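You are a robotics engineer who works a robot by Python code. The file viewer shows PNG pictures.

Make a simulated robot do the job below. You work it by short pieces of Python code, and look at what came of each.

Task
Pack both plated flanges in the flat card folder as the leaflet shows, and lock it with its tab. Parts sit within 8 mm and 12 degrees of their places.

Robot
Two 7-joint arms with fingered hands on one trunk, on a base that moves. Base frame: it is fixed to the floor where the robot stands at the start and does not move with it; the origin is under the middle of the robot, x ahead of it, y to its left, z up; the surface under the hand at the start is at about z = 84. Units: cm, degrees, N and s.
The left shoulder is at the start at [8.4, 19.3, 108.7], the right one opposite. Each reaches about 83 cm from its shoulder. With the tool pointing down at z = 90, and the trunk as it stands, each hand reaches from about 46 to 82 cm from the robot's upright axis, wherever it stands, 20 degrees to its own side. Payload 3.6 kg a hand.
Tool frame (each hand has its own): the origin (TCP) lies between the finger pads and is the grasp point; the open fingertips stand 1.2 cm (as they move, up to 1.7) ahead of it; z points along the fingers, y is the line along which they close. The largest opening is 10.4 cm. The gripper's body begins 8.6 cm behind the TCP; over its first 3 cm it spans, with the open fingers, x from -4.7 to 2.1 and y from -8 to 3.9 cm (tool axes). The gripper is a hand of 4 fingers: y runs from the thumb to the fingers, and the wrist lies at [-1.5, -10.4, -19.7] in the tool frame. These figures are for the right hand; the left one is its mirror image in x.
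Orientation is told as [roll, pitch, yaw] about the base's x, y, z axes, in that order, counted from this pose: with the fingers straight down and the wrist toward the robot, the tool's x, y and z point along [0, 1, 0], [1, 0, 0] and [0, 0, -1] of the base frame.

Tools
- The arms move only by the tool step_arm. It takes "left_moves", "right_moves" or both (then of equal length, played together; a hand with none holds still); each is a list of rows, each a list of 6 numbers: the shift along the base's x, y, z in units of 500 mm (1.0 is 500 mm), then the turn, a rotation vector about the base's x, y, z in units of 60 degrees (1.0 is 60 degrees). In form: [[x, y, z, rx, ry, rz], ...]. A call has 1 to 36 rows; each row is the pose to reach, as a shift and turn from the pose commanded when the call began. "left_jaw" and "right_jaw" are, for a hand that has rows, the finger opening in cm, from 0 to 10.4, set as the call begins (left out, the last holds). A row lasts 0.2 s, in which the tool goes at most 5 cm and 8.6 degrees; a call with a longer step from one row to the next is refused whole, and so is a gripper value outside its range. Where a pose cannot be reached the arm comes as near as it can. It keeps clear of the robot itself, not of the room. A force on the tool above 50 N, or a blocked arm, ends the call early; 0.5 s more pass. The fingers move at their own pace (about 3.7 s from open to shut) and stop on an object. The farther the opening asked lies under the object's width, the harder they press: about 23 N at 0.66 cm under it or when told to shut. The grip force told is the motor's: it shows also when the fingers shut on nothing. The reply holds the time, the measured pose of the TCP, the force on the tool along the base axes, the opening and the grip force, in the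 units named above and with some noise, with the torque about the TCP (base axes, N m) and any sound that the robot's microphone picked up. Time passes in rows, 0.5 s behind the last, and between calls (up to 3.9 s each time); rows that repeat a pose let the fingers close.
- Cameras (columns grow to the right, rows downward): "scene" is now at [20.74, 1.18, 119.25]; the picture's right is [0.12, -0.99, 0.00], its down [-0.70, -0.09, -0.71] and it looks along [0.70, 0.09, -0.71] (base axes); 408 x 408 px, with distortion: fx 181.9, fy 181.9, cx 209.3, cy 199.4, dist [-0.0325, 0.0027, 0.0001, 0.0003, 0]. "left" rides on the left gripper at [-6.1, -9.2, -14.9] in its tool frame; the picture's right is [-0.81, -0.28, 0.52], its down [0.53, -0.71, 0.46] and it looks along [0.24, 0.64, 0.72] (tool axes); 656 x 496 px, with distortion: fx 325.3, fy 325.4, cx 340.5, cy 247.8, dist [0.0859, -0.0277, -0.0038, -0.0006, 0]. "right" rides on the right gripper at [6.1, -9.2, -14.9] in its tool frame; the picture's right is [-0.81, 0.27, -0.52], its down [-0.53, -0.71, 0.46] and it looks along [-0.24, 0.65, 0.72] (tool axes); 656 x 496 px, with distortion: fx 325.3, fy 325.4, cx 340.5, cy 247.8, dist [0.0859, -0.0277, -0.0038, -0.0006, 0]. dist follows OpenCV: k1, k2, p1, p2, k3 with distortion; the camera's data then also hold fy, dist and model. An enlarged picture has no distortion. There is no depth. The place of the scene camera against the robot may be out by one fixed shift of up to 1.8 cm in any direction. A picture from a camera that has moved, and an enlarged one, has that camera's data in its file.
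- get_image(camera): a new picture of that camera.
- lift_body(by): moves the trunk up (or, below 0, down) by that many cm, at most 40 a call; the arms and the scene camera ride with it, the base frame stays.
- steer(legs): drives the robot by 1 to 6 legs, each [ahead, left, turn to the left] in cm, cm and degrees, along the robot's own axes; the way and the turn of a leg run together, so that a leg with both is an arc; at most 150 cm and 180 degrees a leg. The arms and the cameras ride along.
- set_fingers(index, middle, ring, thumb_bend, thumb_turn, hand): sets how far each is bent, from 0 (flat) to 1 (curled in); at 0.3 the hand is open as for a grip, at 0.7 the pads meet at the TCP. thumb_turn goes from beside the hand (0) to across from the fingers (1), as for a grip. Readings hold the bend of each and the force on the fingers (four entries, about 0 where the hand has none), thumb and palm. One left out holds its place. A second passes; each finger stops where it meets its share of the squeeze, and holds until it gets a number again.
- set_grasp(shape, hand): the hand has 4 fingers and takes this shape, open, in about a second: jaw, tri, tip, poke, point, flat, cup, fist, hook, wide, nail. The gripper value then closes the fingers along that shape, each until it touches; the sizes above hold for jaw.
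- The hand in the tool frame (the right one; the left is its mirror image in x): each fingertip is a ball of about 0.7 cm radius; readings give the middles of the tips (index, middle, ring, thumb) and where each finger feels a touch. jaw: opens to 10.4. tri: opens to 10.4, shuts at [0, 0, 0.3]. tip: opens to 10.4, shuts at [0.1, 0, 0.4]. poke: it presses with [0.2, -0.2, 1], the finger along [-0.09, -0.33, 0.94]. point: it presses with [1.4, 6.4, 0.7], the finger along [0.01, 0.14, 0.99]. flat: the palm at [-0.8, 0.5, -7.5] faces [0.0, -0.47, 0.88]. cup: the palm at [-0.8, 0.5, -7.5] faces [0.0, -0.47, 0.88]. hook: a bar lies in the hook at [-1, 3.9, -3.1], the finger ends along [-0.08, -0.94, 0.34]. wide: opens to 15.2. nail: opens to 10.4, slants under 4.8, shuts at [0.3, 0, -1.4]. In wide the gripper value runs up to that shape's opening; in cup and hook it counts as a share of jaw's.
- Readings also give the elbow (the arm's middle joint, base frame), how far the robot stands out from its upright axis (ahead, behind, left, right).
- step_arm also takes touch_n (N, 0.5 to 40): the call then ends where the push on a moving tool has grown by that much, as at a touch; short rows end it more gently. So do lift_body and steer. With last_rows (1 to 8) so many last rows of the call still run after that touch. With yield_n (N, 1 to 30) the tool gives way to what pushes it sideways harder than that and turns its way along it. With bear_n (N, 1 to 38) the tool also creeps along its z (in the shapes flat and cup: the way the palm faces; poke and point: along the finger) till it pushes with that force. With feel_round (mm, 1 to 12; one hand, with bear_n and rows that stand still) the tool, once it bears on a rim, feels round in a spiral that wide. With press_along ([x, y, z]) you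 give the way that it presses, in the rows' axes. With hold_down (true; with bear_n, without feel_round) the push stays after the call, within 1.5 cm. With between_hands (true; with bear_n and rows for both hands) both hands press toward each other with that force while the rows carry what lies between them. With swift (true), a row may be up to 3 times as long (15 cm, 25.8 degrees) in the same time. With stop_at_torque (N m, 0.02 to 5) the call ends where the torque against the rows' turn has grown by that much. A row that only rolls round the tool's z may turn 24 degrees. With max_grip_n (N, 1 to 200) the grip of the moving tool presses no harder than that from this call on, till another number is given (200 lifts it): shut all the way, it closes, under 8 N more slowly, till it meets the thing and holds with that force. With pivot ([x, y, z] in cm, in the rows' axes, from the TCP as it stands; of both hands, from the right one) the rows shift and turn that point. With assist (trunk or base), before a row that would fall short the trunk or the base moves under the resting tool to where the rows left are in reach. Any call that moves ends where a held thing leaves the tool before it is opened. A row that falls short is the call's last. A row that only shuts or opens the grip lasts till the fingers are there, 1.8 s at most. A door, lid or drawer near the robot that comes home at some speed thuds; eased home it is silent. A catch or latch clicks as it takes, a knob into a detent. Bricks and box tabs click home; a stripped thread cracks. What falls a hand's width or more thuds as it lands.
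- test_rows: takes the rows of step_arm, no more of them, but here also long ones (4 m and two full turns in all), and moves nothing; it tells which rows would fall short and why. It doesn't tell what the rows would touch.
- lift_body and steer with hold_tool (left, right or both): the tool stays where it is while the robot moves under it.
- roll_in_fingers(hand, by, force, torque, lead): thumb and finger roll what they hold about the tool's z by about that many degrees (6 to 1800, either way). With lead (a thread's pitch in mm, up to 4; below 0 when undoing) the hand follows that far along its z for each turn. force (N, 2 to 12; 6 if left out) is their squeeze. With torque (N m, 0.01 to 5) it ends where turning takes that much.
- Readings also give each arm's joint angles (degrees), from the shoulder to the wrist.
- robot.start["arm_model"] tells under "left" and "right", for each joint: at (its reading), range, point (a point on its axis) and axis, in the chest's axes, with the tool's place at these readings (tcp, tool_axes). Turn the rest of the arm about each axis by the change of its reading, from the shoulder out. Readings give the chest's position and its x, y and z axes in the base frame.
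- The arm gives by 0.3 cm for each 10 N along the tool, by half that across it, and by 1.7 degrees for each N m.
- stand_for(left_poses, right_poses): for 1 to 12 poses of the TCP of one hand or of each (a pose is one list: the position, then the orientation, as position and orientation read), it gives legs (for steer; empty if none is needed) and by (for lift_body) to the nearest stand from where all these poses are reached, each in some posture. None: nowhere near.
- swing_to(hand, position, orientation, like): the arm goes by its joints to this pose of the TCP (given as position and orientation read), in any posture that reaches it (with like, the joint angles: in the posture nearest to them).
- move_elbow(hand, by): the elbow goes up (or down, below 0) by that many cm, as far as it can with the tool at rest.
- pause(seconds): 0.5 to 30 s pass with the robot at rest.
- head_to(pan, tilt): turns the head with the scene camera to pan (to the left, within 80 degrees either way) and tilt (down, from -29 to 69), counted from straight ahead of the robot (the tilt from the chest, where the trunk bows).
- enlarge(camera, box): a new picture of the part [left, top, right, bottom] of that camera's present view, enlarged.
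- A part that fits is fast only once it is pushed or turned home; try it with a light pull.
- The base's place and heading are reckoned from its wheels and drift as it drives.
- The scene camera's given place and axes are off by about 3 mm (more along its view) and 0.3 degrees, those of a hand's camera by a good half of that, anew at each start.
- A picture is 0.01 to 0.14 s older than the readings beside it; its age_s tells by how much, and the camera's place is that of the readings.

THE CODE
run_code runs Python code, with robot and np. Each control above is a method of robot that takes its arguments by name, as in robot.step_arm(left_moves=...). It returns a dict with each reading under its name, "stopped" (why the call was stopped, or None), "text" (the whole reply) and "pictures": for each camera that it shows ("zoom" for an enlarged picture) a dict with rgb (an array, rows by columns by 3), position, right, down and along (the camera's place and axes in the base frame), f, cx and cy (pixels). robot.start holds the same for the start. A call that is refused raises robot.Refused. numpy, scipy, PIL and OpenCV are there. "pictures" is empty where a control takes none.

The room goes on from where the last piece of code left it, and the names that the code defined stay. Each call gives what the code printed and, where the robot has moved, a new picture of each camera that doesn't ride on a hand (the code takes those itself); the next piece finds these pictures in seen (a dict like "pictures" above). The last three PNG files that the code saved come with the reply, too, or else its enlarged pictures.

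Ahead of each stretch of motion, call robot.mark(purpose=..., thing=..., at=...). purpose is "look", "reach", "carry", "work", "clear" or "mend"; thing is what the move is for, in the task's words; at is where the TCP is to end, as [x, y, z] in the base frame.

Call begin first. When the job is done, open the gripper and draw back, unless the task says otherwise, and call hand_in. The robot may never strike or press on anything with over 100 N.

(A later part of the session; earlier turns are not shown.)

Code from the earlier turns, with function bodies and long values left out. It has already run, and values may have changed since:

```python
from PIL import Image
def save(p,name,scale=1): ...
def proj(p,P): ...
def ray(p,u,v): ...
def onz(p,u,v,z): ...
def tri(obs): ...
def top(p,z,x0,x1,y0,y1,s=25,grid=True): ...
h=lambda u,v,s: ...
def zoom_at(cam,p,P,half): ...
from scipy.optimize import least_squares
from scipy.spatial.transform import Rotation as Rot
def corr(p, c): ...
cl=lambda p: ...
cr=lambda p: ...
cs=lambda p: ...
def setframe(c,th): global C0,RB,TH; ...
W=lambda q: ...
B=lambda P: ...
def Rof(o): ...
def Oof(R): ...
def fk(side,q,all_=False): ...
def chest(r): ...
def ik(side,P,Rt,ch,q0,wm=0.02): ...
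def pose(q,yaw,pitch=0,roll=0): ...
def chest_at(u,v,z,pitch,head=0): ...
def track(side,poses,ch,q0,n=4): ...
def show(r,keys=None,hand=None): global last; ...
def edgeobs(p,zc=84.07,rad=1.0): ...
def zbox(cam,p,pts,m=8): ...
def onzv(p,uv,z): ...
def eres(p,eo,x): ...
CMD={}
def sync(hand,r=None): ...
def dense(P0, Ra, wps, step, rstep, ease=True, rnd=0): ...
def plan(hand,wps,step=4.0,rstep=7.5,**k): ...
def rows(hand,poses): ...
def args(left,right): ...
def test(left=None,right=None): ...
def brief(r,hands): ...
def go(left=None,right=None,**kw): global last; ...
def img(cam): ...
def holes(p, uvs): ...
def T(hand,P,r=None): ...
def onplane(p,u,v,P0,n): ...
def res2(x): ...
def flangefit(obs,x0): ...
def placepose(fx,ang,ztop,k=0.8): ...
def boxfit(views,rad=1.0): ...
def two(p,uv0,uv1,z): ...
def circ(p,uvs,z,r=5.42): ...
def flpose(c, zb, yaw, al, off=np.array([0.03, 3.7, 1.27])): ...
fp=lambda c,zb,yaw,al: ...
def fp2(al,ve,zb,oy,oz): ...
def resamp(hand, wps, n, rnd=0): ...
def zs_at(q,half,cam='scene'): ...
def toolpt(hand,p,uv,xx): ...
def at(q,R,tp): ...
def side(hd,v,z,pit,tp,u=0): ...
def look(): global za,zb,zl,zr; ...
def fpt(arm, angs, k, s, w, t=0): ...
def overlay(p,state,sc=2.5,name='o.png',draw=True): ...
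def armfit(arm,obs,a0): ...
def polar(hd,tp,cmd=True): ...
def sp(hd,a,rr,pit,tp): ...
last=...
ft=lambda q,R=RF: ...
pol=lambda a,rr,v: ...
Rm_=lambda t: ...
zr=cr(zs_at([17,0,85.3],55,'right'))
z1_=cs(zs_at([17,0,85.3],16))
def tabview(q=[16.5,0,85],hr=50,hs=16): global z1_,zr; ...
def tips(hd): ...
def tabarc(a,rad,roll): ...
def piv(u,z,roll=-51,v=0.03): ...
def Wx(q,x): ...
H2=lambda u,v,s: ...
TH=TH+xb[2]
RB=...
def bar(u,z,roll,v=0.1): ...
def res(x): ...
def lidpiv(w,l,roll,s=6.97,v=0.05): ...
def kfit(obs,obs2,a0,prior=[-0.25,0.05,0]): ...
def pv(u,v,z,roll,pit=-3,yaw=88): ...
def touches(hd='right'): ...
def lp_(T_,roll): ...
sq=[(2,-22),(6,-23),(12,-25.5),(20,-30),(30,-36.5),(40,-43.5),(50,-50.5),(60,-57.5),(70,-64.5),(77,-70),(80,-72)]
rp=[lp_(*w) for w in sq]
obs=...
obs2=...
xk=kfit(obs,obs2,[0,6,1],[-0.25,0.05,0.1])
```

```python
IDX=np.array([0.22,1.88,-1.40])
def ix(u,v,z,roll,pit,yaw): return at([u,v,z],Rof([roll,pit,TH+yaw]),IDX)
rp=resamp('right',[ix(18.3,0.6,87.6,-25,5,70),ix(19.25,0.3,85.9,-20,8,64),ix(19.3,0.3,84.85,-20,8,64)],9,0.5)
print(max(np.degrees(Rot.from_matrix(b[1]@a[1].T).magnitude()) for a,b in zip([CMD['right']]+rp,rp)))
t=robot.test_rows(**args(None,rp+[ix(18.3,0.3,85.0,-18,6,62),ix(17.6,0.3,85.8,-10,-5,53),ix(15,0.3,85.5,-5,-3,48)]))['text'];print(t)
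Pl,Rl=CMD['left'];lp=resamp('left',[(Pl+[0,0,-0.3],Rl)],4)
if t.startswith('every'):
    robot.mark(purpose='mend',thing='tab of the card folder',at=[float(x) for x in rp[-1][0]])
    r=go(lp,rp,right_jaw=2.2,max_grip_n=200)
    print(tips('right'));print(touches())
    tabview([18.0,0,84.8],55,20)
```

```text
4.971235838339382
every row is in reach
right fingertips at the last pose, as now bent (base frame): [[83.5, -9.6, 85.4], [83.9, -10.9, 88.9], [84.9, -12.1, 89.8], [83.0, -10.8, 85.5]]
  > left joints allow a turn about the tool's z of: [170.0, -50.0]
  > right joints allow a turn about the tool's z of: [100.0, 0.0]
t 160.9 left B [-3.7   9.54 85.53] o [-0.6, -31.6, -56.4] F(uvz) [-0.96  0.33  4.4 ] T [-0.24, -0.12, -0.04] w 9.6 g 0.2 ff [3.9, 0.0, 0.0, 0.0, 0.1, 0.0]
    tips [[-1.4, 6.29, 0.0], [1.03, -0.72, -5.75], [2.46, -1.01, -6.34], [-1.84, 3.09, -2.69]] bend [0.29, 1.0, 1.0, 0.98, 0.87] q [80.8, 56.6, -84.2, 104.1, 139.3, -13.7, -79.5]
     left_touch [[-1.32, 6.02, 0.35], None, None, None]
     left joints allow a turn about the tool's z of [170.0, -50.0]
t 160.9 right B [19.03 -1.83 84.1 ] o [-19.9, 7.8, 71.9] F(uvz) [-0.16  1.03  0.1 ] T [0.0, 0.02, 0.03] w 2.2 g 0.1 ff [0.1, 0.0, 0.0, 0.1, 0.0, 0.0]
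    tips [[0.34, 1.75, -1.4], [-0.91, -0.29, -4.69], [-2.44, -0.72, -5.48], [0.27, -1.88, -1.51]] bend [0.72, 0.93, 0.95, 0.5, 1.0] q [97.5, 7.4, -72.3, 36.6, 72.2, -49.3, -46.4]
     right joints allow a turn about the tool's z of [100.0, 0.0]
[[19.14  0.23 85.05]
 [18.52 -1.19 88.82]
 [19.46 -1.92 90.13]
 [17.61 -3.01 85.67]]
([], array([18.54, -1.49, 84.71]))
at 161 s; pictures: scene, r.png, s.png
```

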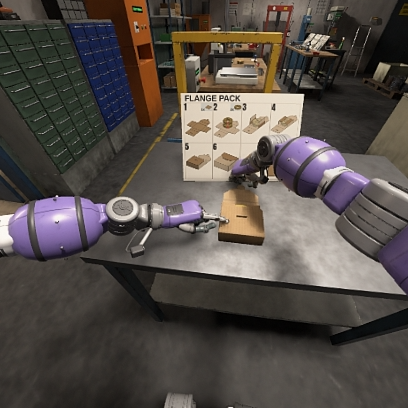

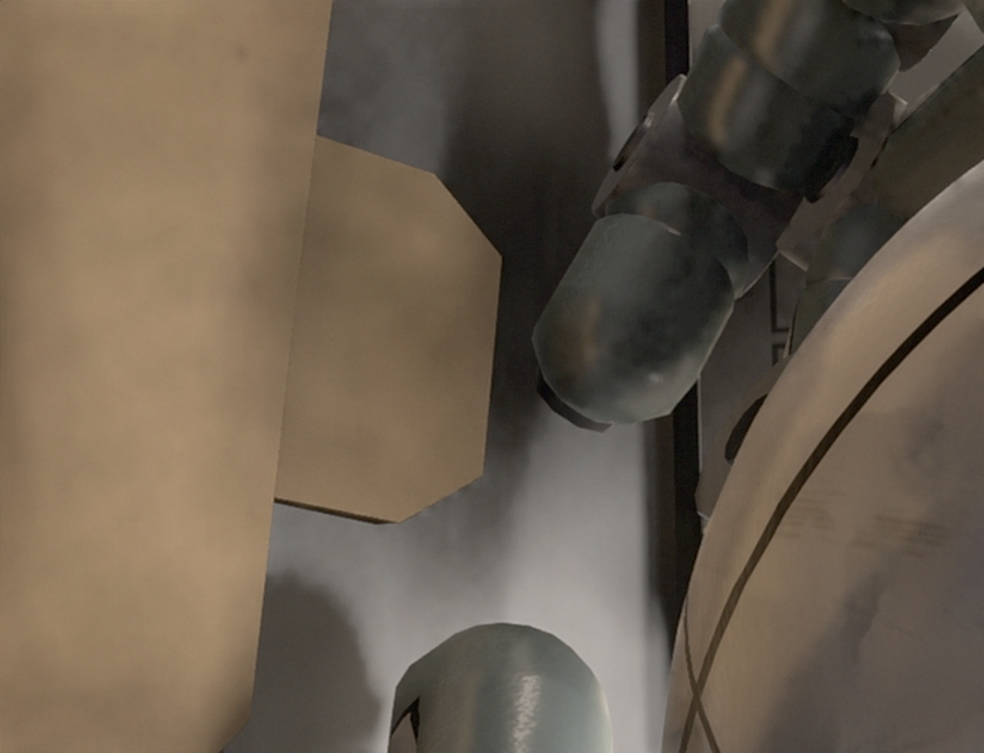

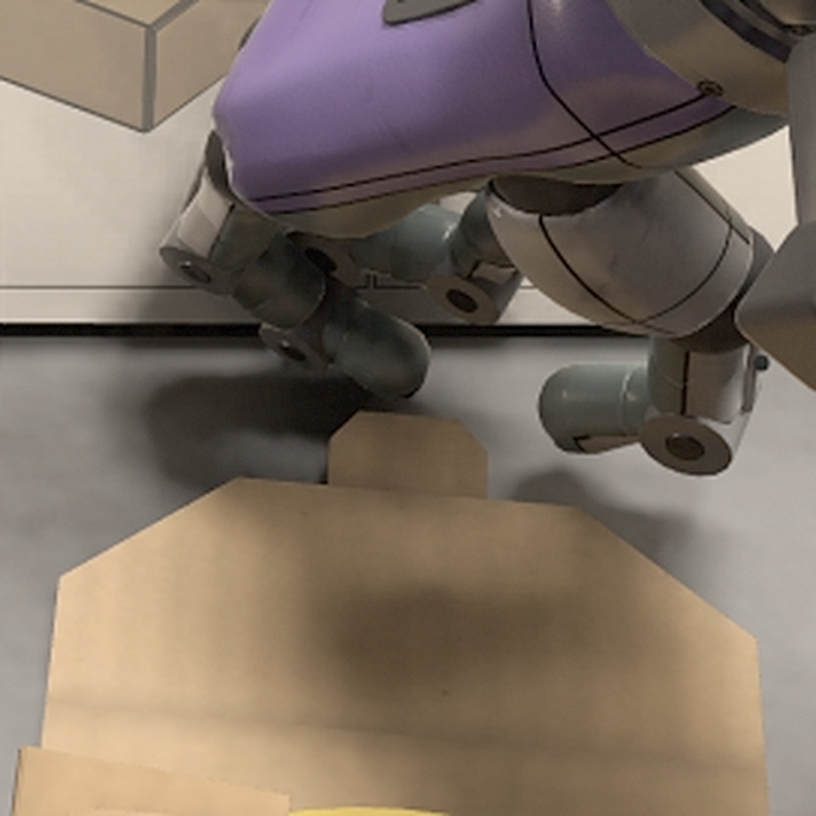

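```python
for a,b in [((618,343),(388,357)),((502,257),(361,411)),((483,476),(461,420))]:
    X,e=tri([(zr,*h(*a,1.5)),(z1_,*h(*b,2))]);print(B(X),e)
rp=[ix(u_,0.3,z_,-20,8,64) for u_,z_ in [(19.3,84.68),(19.3,84.6),(19.25,84.58),(19.1,84.58),(18.9,84.58),(18.75,84.58)]]
robot.mark(purpose='reach',thing='tab of the card folder',at=[float(x) for x in rp[-1][0]])
r=go(None,rp,bear_n=2.0,press_along=[0,0,-1])
print(tips('right'));print(touches());print(B(CMD['right'][0]+CMD['right'][1]@IDX))
tabview([18.0,0,84.8],40,13)
```

```text
[18.91  0.43 85.27] [0.03, 0.03]
[17.69  0.87 85.02] [0.07, 0.07]
[17.66 -0.9  85.04] [0.08, 0.08]
  > right joints allow a turn about the tool's z of: [100.0, -10.0]
t 162.5 right B [18.53 -1.72 83.85] o [-20.1, 7.5, 71.8] F(uvz) [1.22 0.04 3.4 ] T [0.04, -0.01, -0.04] w 2.15 g 0.1 ff [4.4, 0.0, 0.0, 0.0, 0.1, 0.1]
    tips [[0.19, 1.8, -1.29], [-0.91, -0.29, -4.69], [-2.44, -0.72, -5.48], [0.27, -1.88, -1.51]] bend [0.72, 0.93, 0.95, 0.5, 1.0] q [96.8, 9.0, -72.8, 40.3, 70.9, -49.2, -43.8]
     right_touch [[0.51, 2.27, -0.73], None, None, None]
     right joints allow a turn about the tool's z of [100.0, -10.0]
[[18.82  0.29 84.75]
 [18.   -1.09 88.56]
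 [18.93 -1.84 89.88]
 [17.1  -2.9  85.41]]
([array([18.89,  0.69, 84.06])], array([18.03, -1.39, 84.46]))
[18.8   0.4  84.83]
at 163 s; pictures: scene, r.png, s.png
```

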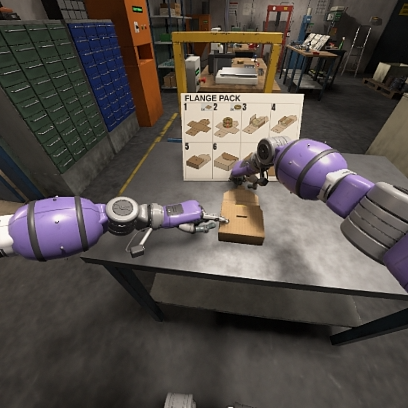

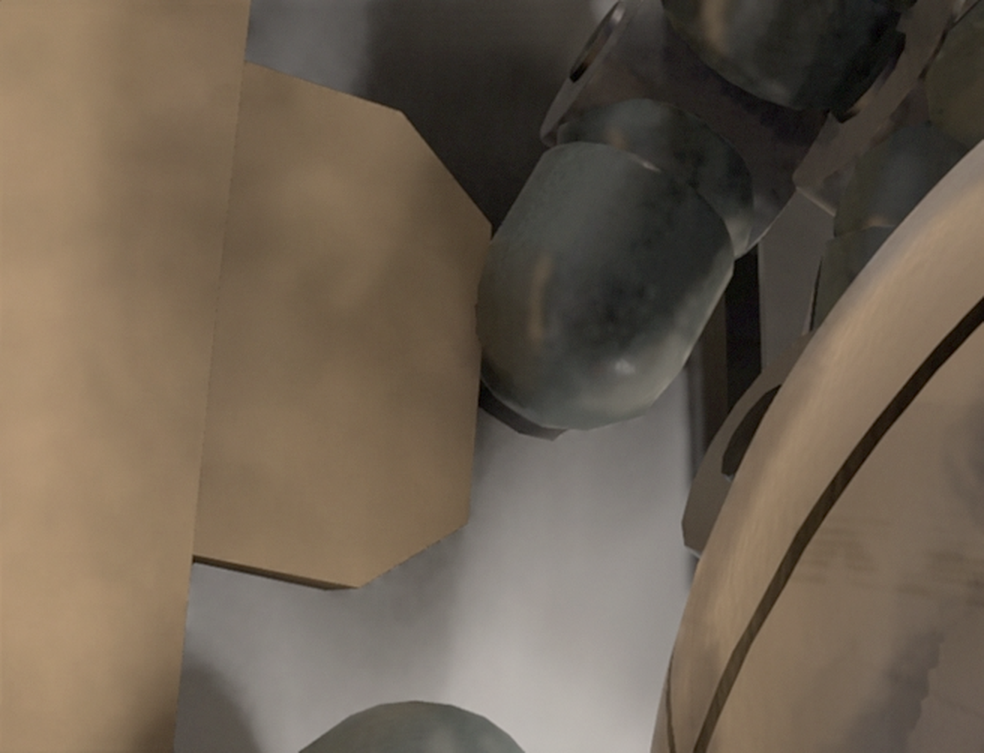

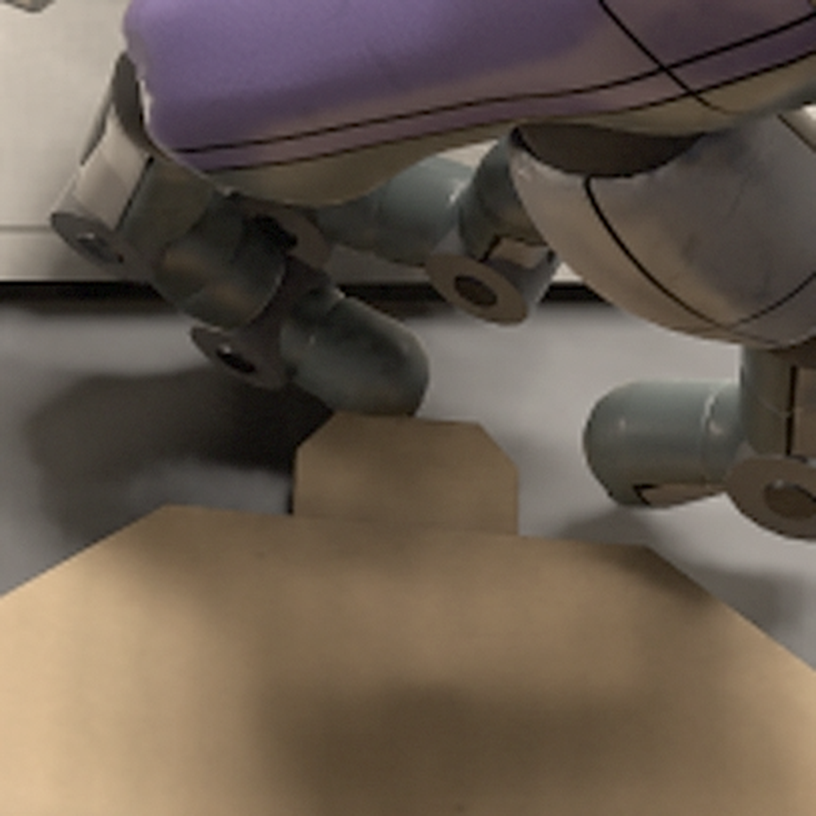

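```python
sq=[(18.55,84.76,-20,8,64),(18.35,84.85,-20,7.5,63.5),(18.24,85.1,-17.5,4,61),(18.12,85.4,-14.5,0,57.5),(17.95,85.68,-11,-4,54),(17.8,85.85,-9,-6,52)]
rp=[ix(u_,0.35,z_,*o) for u_,z_,*o in sq]
robot.mark(purpose='work',thing='tab of the card folder',at=[float(x) for x in rp[-1][0]])
r=go(None,rp)
print(tips('right'));print(touches())
tabview([17.0,0,85.2],55,18)
```

```text
> right joints allow a turn about the tool's z of: [110.0, -20.0]
t 164.2 right B [17.45 -1.5  84.15] o [-9.2, -5.6, 59.2] F(uvz) [10.49 -1.52  0.6 ] T [0.03, 0.06, -0.19] w 2.51 g 0.1 ff [10.4, 0.1, 0.0, 0.0, 0.0, 0.0]
    tips [[0.23, 2.18, -1.15], [-0.91, -0.29, -4.69], [-2.44, -0.72, -5.48], [0.27, -1.88, -1.51]] bend [0.7, 0.93, 0.95, 0.5, 1.0] q [90.9, 17.5, -66.9, 53.1, 70.8, -43.5, -26.6]
     right_touch [[0.47, 1.8, -0.46], None, None, None]
     right joints allow a turn about the tool's z of [110.0, -20.0]
[[18.42  0.37 85.46]
 [17.1  -2.18 88.87]
 [17.85 -3.46 89.85]
 [15.8  -2.76 85.41]]
([array([18.13,  0.21, 84.7 ])], array([17.04, -1.26, 84.86]))
at 165 s; pictures: scene, r.png, s.png
```

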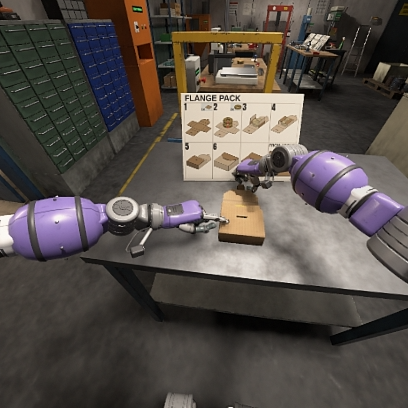

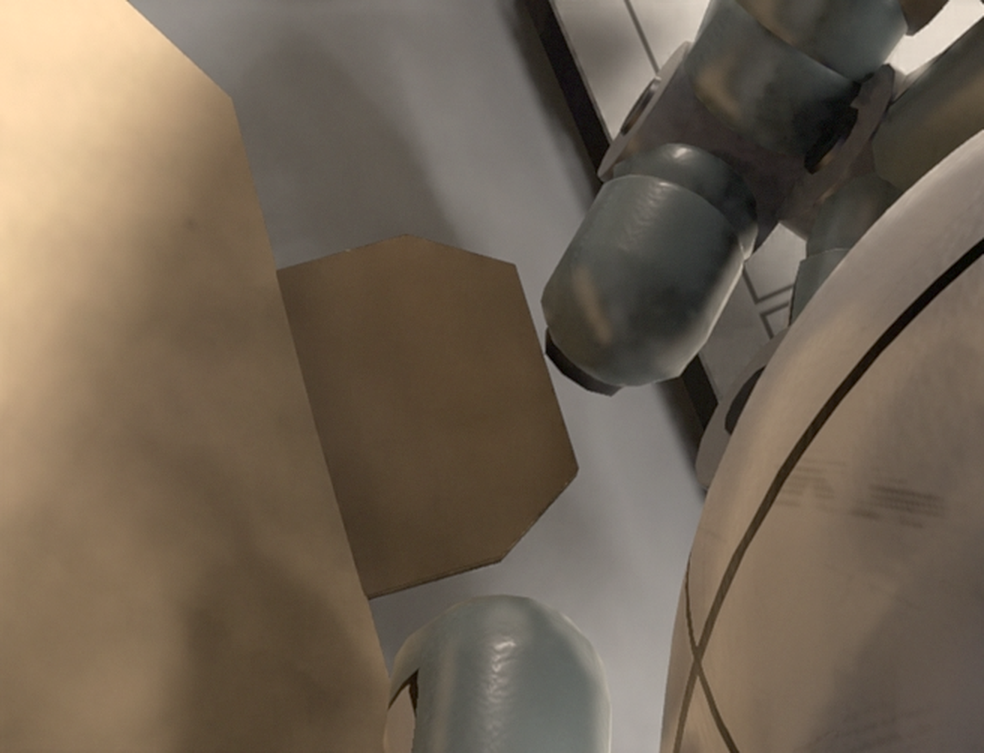

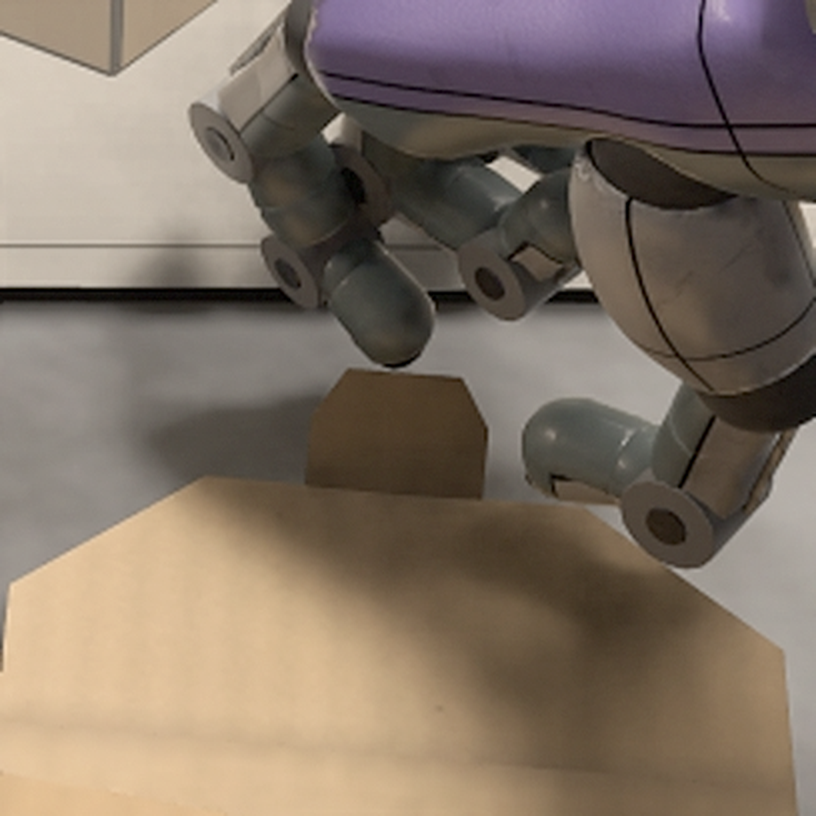

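```python
obs=[(zr,pt,H2(*uv,1.5)) for pt,uv in [((2,0,-1.4,0.15),(368,598)),((2,0,1.4,0.15),(276,270)),((2,1.98,-0.9,0.15),(578,468)),((2,1.98,0.9,0.15),(516,265)),((1,5.98,3.0,0.15),(232,98))]]
obs2=[(z1_,pt,H2(*uv,2)) for pt,uv in [((1,5.98,3.0,0.15),(204,476)),((1,5.98,-3.0,0.15),(588,506)),((1,2.98,5.98,0.15),(10,585)),((1,2.98,-5.98,0.15),(784,652)),((2,1.98,0.9,0.15),(349,368)),((2,1.98,-0.9,0.15),(462,377)),((2,0,1.4,0.15),(305,484)),((2,0,-1.4,0.15),(483,498))]]
def kfit2(obs,obs2,a0,prior=[-0.25,0.07,0.07]):
    def res(x):
        b=x[6:9]
        e=[(proj(p,Wx(fpt('K',x[:3],*pt),b)+x[3:6]@RB.T)-uv)*0.4 for p,pt,uv in obs]+[(proj(p,Wx(fpt('K',x[:3],*pt),b))-uv)*0.5 for p,pt,uv in obs2]
        return np.concatenate(e+[(x[3:6]-prior)*6,[0.5*(x[0]-a0[0])],1e-2*(x[:3]-a0),b*[2,5,0.5]])
    s=least_squares(res,list(a0)+[0]*6);print(s.x,np.abs(s.fun).max());return s.x
xk=kfit2(obs,obs2,[0,1,25])
print('tip',B(Wx(fpt('K',xk[:3],2,1.98,0,0),xk[6:])),'hinge',B(Wx(fpt('K',xk[:3],2,0,0,0),xk[6:])))
print(last['left_finger forces'],last['left_contact_force'],tips('left')[0])
z2=cr(zs_at([18,0.2,85],16,'right'));Image.fromarray(np.clip(z2['rgb'].astype(float)**0.6*11,0,255).astype(np.uint8)).save('r.png')
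z3=cs(zs_at([18,0.2,85],6));Image.fromarray(np.clip(z3['rgb'].astype(float)**0.6*11,0,255).astype(np.uint8)).resize((612,612),Image.LANCZOS).save('s.png')
z4=cl(zs_at([17,0.2,85],45,'left'));Image.fromarray(np.clip(z4['rgb'].astype(float)**0.6*10,0,255).astype(np.uint8)).save('l.png')
```

```text
[-1.04  1.41 37.   -0.16  0.01  0.08 -0.11 -0.09  0.6 ] 1.2897218542969882
tip [17.77  0.1  85.28] hinge [16.19  0.08 84.08]
[4.7, 0.0, 0.0, 0.0, 0.0, 0.1] [-3.1, 1.1, 5.1] [-2.67  4.12 88.74]
at 165 s; pictures: r.png, s.png, l.png
```

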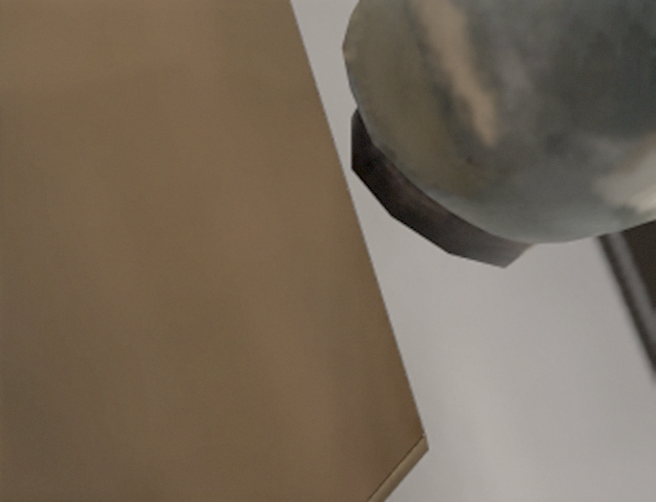

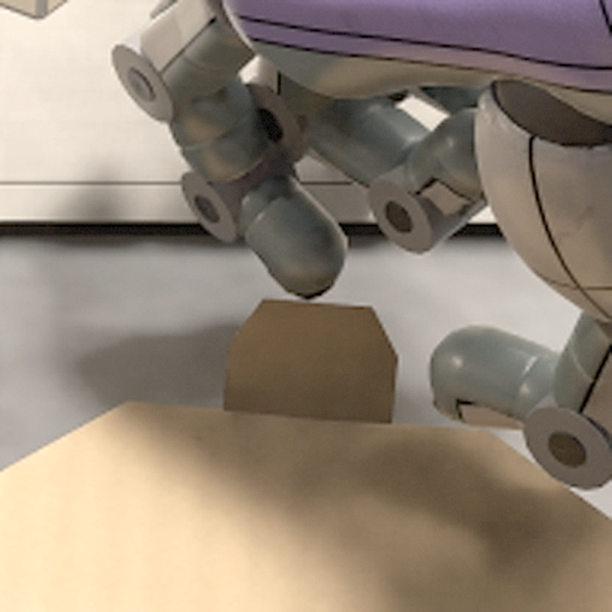

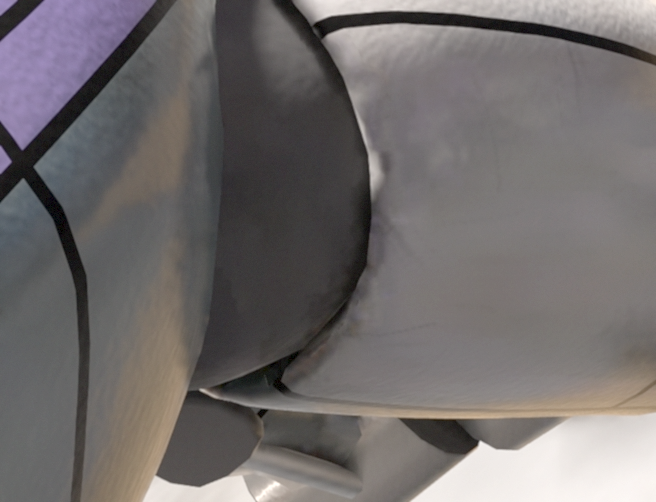

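```python
tp=tips('right')
for nm,p,sc,uvs in (('hand',zr,1.5,[(632,300),(500,690)]),('scene',z1_,2,[(391,320),(566,445)])):
    d=B(p['position'])-tp[0];print(nm,B(p['position']),np.degrees(np.arctan2(d[2],-d[0])))
    for t_,uv in zip(tp[[0,3]],uvs):
        pxcm=p['f']*sc/np.linalg.norm(W(t_)-p['position']);print(' ',(proj(p,W(t_))+.5)*sc-.5,uv,pxcm)
    print('  touch',(proj(p,W(touches()[0][0]))+.5)*sc-.5)
r=robot.get_image(camera='right');print({k:v for k,v in r.items() if k.startswith('right')})
```

```text
hand [ 3.98 -4.38 97.41] 39.61718070356872
  [609.88 337.29] (632, 300) 115.42706264130894
  [494.79 741.24] (500, 690) 131.85720535471694
  touch [533.89 388.27]
scene [-33.85   4.86 128.17] 39.25484562654968
  [387.88 339.11] (391, 320) 60.6917358834059
  [586.54 464.66] (566, 445) 62.23683575529832
  touch [392.14 387.09]
{}
at 165 s; pictures: none, as the robot has not moved
```

```python
sq=[(17.68,85.98,-8.5,-7,51.5),(17.45,86.12,-8,-8,51),(17.22,86.18,-8,-8.5,50.5)]
rp=[ix(u_,0.35,z_,*o) for u_,z_,*o in sq]
robot.mark(purpose='work',thing='tab of the card folder',at=[float(x) for x in rp[-1][0]])
r=go(None,rp)
print(tips('right'));print(touches())
tabview([17.0,0,85.2],55,18)
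```

```text
> right joints allow a turn about the tool's z of: [110.0, -30.0]
t 166.2 right B [16.56 -0.97 85.1 ] o [-7.7, -8.7, 58.2] F(uvz) [ 3.18  2.6  10.2 ] T [0.1, 0.02, -0.08] w 2.08 g 0.2 ff [10.5, 0.1, 0.0, 0.1, 0.0, 0.0]
    tips [[0.33, 1.48, -1.65], [-0.96, -0.28, -4.8], [-2.44, -0.72, -5.48], [0.27, -1.88, -1.51]] bend [0.74, 0.93, 0.95, 0.5, 1.0] q [89.5, 20.0, -66.0, 58.6, 69.7, -42.1, -22.5]
     right_touch [[0.71, 0.9, -1.02], None, None, None]
     right joints allow a turn about the tool's z of [110.0, -30.0]
[[16.91  0.33 86.9 ]
 [16.15 -1.95 89.89]
 [16.85 -3.26 90.68]
 [14.87 -2.27 86.26]]
([array([16.39,  0.15, 86.14])], array([16.14, -0.76, 85.82]))
at 166 s; pictures: scene, r.png, s.png
```

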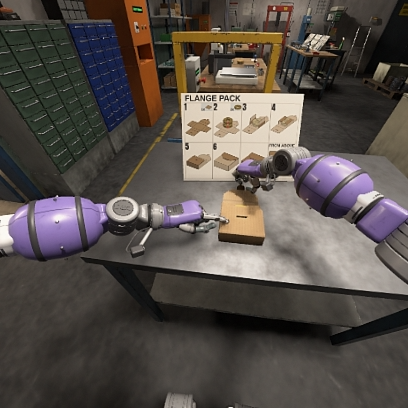

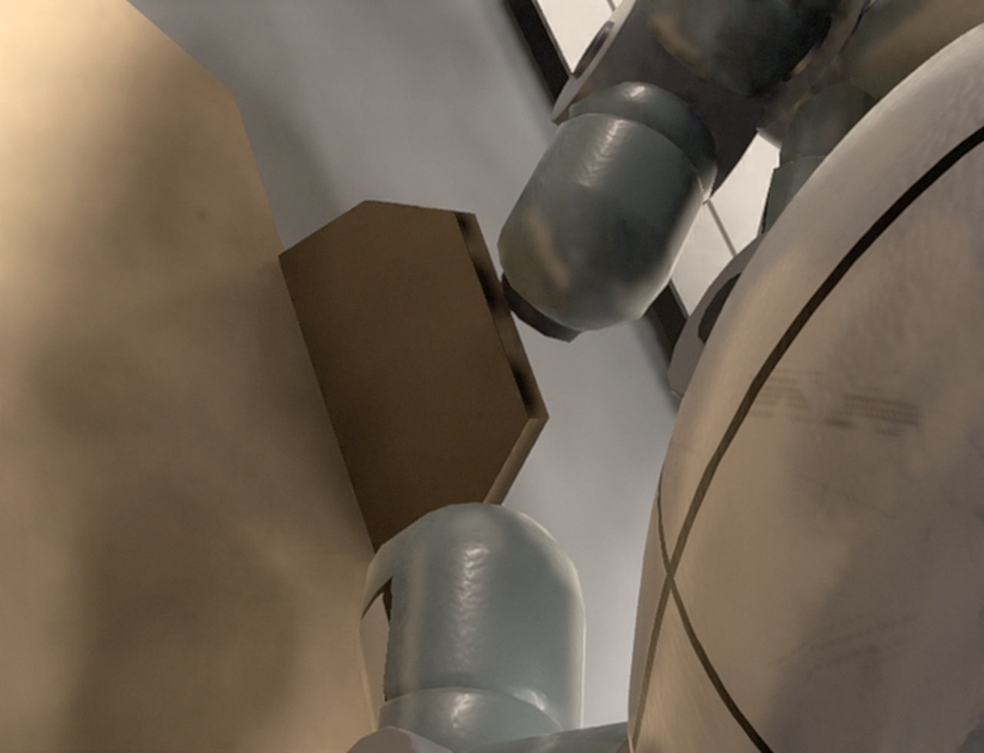

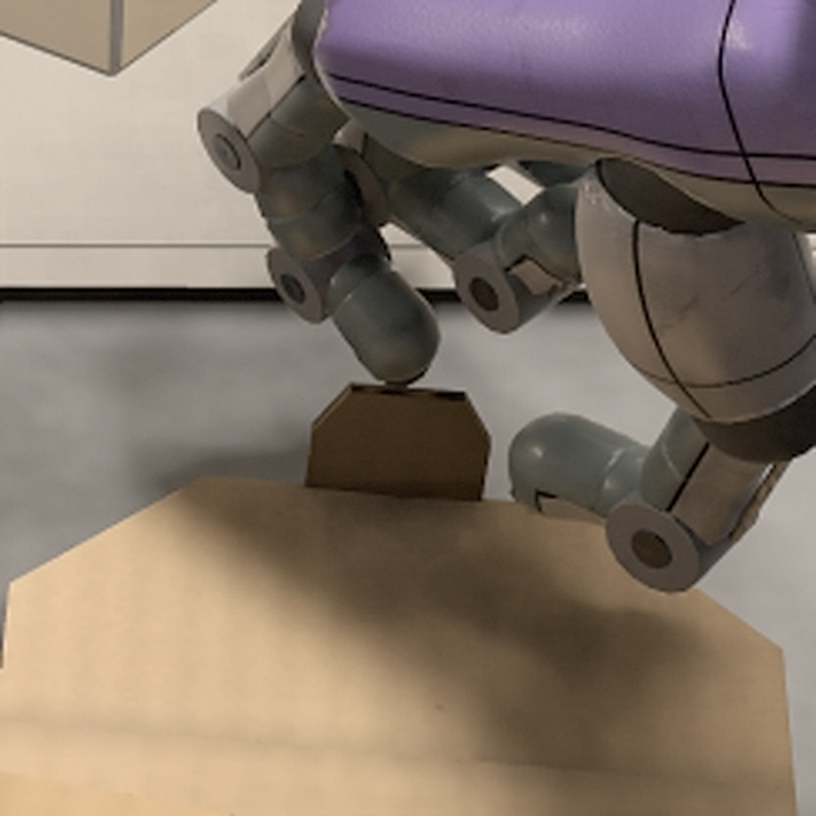

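```python
sq=[(17.0,86.17,-8,-8,50.5),(16.65,86.12,-8,-7,50.5),(16.28,85.98,-8,-6,50.5),(15.93,85.76,-8,-5,50.5),(15.65,85.52,-8,-4.3,50.5),(15.47,85.33,-8,-4,50.5)]
rp=[ix(u_,0.3,z_,*o) for u_,z_,*o in sq]
robot.mark(purpose='work',thing='tab of the card folder',at=[float(x) for x in rp[-1][0]])
r=go(None,rp)
print(tips('right'));print(touches())
tabview([16.0,0,85.2],55,18)
```

```text
> right joints allow a turn about the tool's z of: [120.0, -30.0]
t 168.1 right B [14.72 -1.43 83.84] o [-8.0, -3.8, 58.2] F(uvz) [ 1.03 -1.35  3.7 ] T [0.06, 0.0, 0.02] w 2.23 g 0.1 ff [3.9, 0.0, 0.0, 0.1, 0.1, 0.0]
    tips [[0.22, 1.93, -1.17], [-0.96, -0.28, -4.8], [-2.44, -0.72, -5.48], [0.27, -1.88, -1.51]] bend [0.71, 0.93, 0.95, 0.5, 1.0] q [89.4, 21.3, -68.2, 62.5, 65.9, -46.2, -17.1]
     right_touch [[0.58, 1.58, -0.5], None, None, None]
     right joints allow a turn about the tool's z of [120.0, -30.0]
[[15.6   0.24 85.09]
 [14.55 -2.08 88.7 ]
 [15.29 -3.33 89.55]
 [13.09 -2.65 85.17]]
([array([15.21,  0.17, 84.36])], array([14.34, -1.18, 84.56]))
at 168 s; pictures: scene, r.png, s.png
```

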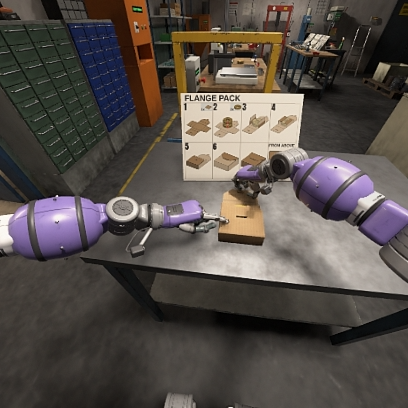

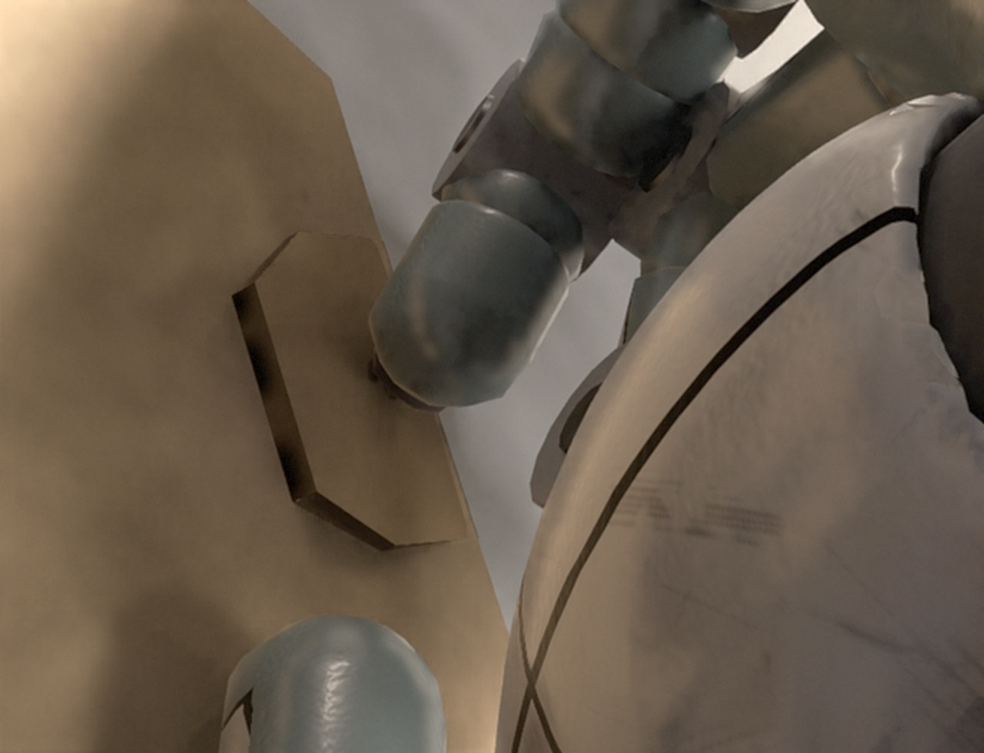

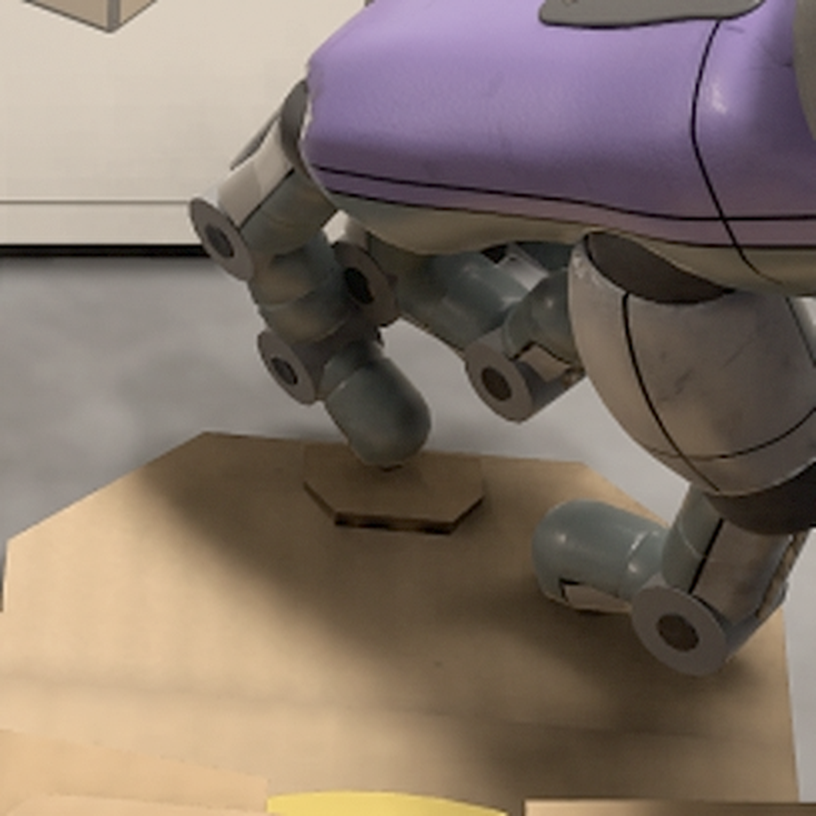

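```python
sq=[(15.8,85.7,-8,-3,50.5),(16.45,85.7,-8,0,50.5),(17.0,85.4,-8,3,50.5),(17.15,85.1,-8,4,50.5)]
rp=[ix(u_,0.2,z_,*o) for u_,z_,*o in sq]
robot.mark(purpose='reach',thing='lid of the card folder',at=[float(x) for x in rp[-1][0]])
r=go(None,rp)
print(tips('right'));print(touches())
tabview([16.0,0,85.2],55,18)
```

```text
> right joints allow a turn about the tool's z of: [100.0, -10.0]
t 169.3 right B [16.12 -1.55 83.79] o [-7.9, 4.3, 58.3] F(uvz) [ 0.3  -0.04  0.8 ] T [-0.01, 0.0, 0.0] w 2.24 g 0.1 ff [0.1, 0.1, 0.0, 0.0, 0.0, 0.0]
    tips [[0.21, 1.77, -1.28], [-0.96, -0.28, -4.8], [-2.44, -0.72, -5.48], [0.27, -1.88, -1.51]] bend [0.72, 0.93, 0.95, 0.5, 1.0] q [94.5, 12.8, -69.1, 46.8, 69.0, -52.9, -24.1]
     right joints allow a turn about the tool's z of [100.0, -10.0]
[[17.01  0.13 84.89]
 [16.4  -1.67 88.68]
 [17.23 -2.83 89.59]
 [14.64 -2.61 85.39]]
([], array([15.81, -1.22, 84.51]))
at 170 s; pictures: scene, r.png, s.png
```

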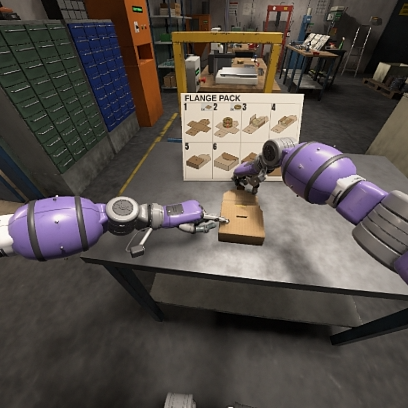

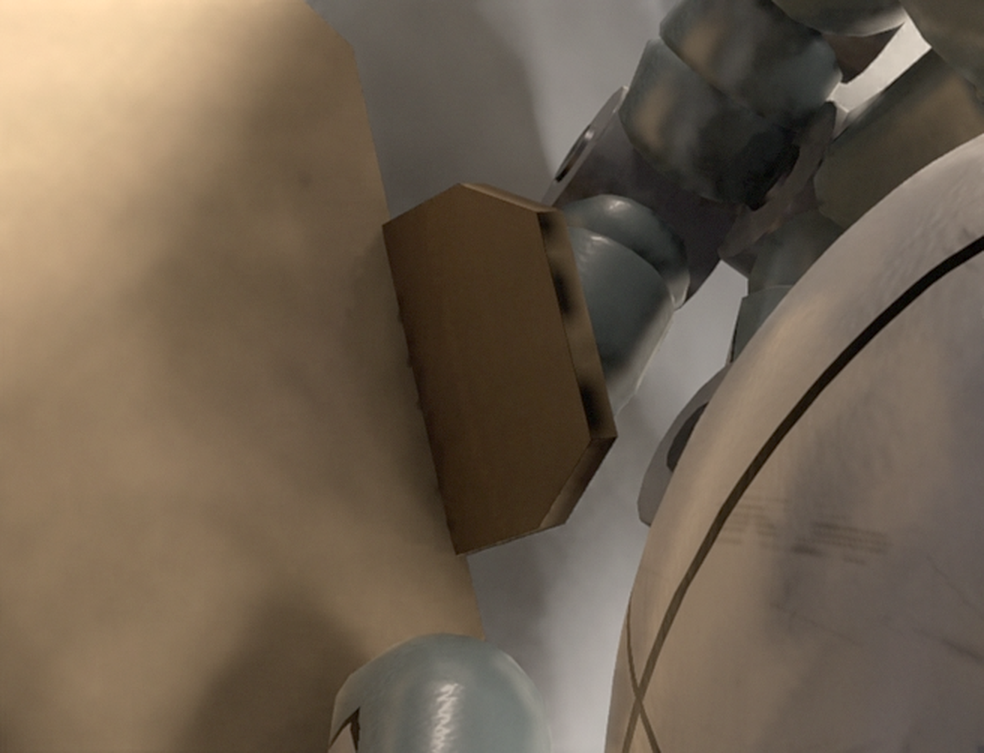

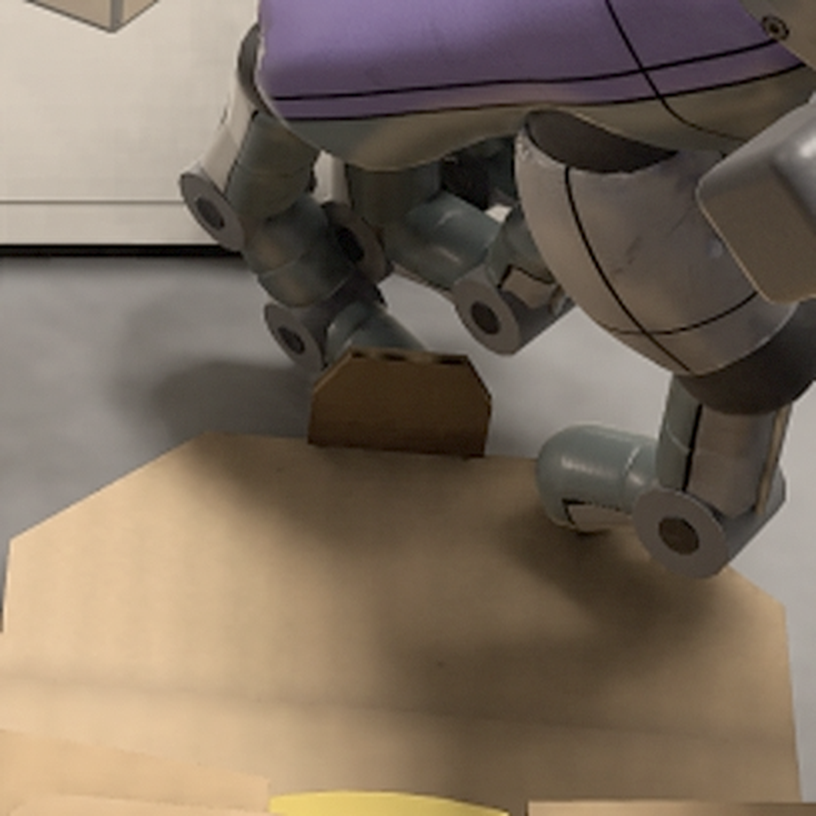

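```python
obs=[(zr,pt,H2(*uv,1.5)) for pt,uv in [((2,0.15,-1.4,0.15),(456,554)),((2,0.15,1.4,0.15),(383,226)),((2,1.98,-0.9,0.15),(591,438)),((2,1.98,0.9,0.15),(537,211)),((2,1.98,-0.9,-0.15),(617,436)),((2,1.98,0.9,-0.15),(562,209)),((1,5.98,3.0,0.15),(353,51))]]
obs2=[(z1_,pt,H2(*uv,2)) for pt,uv in [((1,5.98,3.0,0.15),(206,432)),((1,2.98,5.98,0.15),(11,541)),((1,2.98,-5.98,0.15),(785,608)),((2,1.98,0.9,-0.15),(352,347)),((2,1.98,-0.9,-0.15),(467,356)),((2,0.15,1.4,0.15),(308,443)),((2,0.15,-1.4,0.15),(485,458))]]
xk=kfit2(obs,obs2,[0,1,88],[-0.18,0.03,0.08])
print('hinge',B(Wx(fpt('K',xk[:3],2,0,0,0),xk[6:])))
print(last['left_finger forces'],last['left_contact_force'],tips('left')[0])
```

```text
[-0.92  0.55 88.64 -0.11  0.1   0.1  -0.06 -0.04  0.42] 1.0170949083752903
hinge [16.24  0.07 84.01]
[4.0, 0.0, 0.0, 0.0, 0.0, 0.0] [-2.3, 0.6, 3.7] [-2.59  4.1  88.79]
at 170 s; pictures: none, as the robot has not moved
```

```python
C0=W([xk[6],xk[7],0]);TH=TH+xk[8]
RB=np.array([[np.cos(np.radians(TH)),-np.sin(np.radians(TH)),0],[np.sin(np.radians(TH)),np.cos(np.radians(TH)),0],[0,0,1.]])
CM=np.array([[0.06,-0.04],[-0.04,0.075]])
def sweep(T_,w,C_,Q_):
    q=fpt('K',[w,T_-w],1,6.02,0,0)[[0,2]]+[-0.1,0];a=np.radians(T_)
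    F=C_*np.array([np.cos(a),np.sin(a)])+Q_*np.array([np.sin(a),-np.cos(a)])
    return q+[0.48,0.70]-CM@F+[0.1,0.03]
pts=[(17.0,84.85),(16.7,84.85),(16.47,84.92)]+[sweep(*w) for w in [(2,0,5.5,0.3),(8,1,6,0.8),(17,2,6,1.4),(28,2.5,5.5,1.7),(41,2,4.5,1.7)]]
pts2=[sweep(*w) for w in [(47,1.5,4.5,1.7),(58,0,4.5,1.7),(71,0,5,1.7),(84,0,5,1.7),(96,0,5,1.7),(106,0,5,1.7),(112,0,5,1.7)]]
print(np.array(pts+pts2))
rp=[ix(u_,0.15,z_,-8,4,50) for u_,z_ in pts+pts2]
t=robot.test_rows(**args(None,rp))['text'];print(t)
if t.startswith('every'):
    robot.mark(purpose='work',thing='lid of the card folder',at=[float(x) for x in rp[-1][0]])
    r=go(None,rp)
    print(tips('right'));print(touches())
    tabview([9.5,0,88],110,38)
```

```text
[[17.   84.85]
 [16.7  84.85]
 [16.47 84.92]
 [16.48 85.29]
 [16.4  86.  ]
 [16.2  86.98]
 [15.82 88.01]
 [15.14 89.01]
 [14.73 89.38]
 [13.88 89.89]
 [12.73 90.36]
 [11.49 90.57]
 [10.31 90.5 ]
 [ 9.34 90.25]
 [ 8.77 90.02]]
every row is in reach
right fingertips at the last pose, as now bent (base frame): [[78.3, -9.6, 89.7], [77.8, -11.5, 93.5], [78.9, -12.5, 94.5], [76.3, -12.7, 90.2]]
  > right joints allow a turn about the tool's z of: [150.0, -70.0]
t 173.0 right B [ 7.78 -1.65 89.05] o [-7.7, 4.1, 58.2] F(uvz) [-0.4   0.76  6.8 ] T [0.07, -0.06, 0.01] w 2.08 g 0.0 ff [6.3, 0.1, 0.1, 0.1, 0.1, 0.0]
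    tips [[0.32, 1.63, -1.52], [-0.96, -0.28, -4.8], [-2.44, -0.72, -5.48], [0.27, -1.88, -1.51]] bend [0.73, 0.93, 0.95, 0.5, 1.0] q [93.8, 29.1, -71.4, 85.2, 61.4, -62.2, 0.6]
     right_touch [[0.62, 1.38, -0.78], None, None, None]
     right joints allow a turn about the tool's z of [150.0, -70.0]
[[ 8.49  0.01 90.39]
 [ 8.06 -1.79 93.94]
 [ 8.87 -2.96 94.84]
 [ 6.28 -2.7  90.64]]
([array([ 8.14, -0.09, 89.64])], array([ 7.47, -1.32, 89.77]))
at 173 s; pictures: scene, r.png, s.png
```

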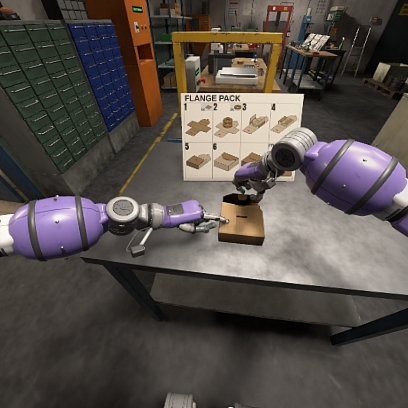

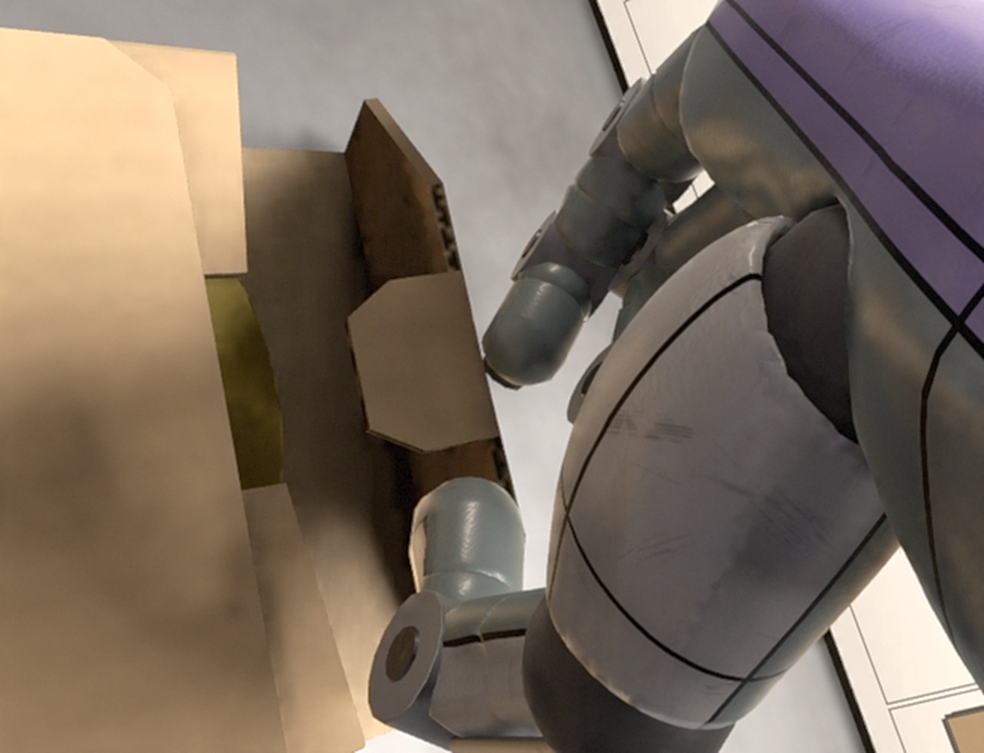

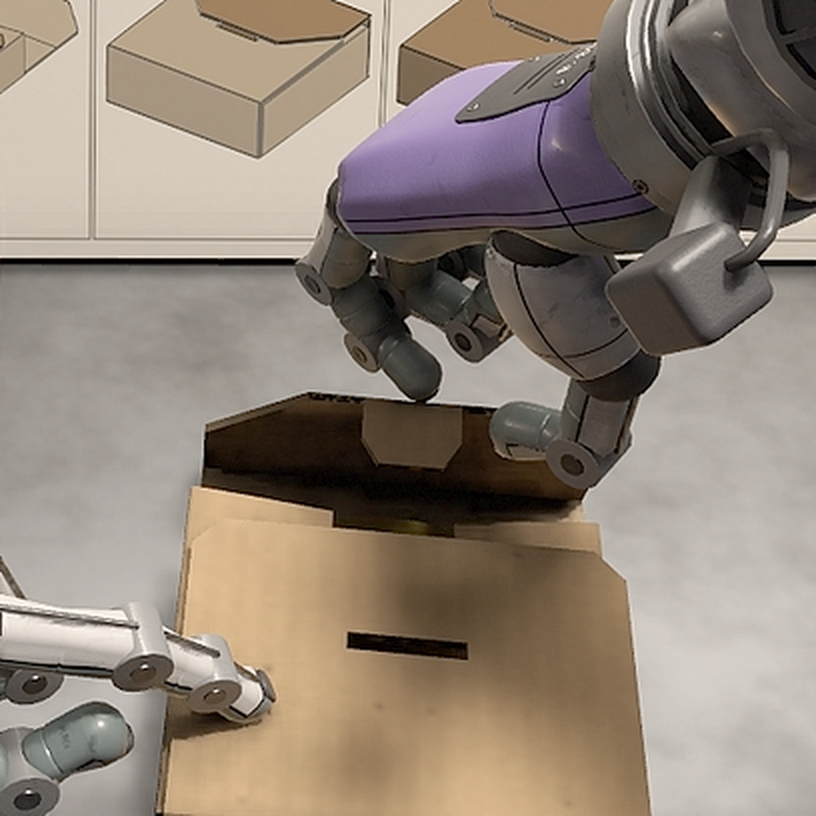

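```python
pts=[sweep(*w) for w in [(104,0,4.5,1.6),(90,0,3.5,1.2),(75,0,2.5,0.7),(62,0,1,0.2)]]+[(14.55,89.6),(14.95,89.35)]
vs=[0.15,0.15,0.15,0.15,0.0,-0.5]
rp=[ix(u_,v_,z_,-8,4,50) for (u_,z_),v_ in zip(pts,vs)]
print(np.array(pts))
robot.mark(purpose='reach',thing='lid of the card folder',at=[float(x) for x in rp[-1][0]])
r=go(None,rp)
print(tips('right'));print(touches())
tabview([12,0,87],110,38)
```

```text
[[ 9.51 90.35]
 [10.87 90.66]
 [12.37 90.55]
 [13.62 90.13]
 [14.55 89.6 ]
 [14.95 89.35]]
  > right joints allow a turn about the tool's z of: [110.0, -30.0]
t 174.7 right B [13.89 -2.33 87.9 ] o [-7.6, 4.6, 58.1] F(uvz) [ 1.05  0.25 -0.7 ] T [0.01, 0.02, 0.02] w 2.32 g 0.0 ff [0.1, 0.0, 0.1, 0.0, 0.1, 0.0]
    tips [[0.2, 2.0, -1.3], [-0.96, -0.28, -4.8], [-2.44, -0.72, -5.48], [0.27, -1.88, -1.51]] bend [0.71, 0.93, 0.95, 0.5, 1.0] q [96.7, 20.5, -70.9, 62.7, 68.1, -58.2, -14.2]
     right joints allow a turn about the tool's z of [110.0, -30.0]
[[14.95 -0.49 89.  ]
 [14.2  -2.45 92.79]
 [15.02 -3.62 93.69]
 [12.4  -3.37 89.51]]
([], array([13.58, -2.  , 88.62]))
at 175 s; pictures: scene, r.png, s.png
```

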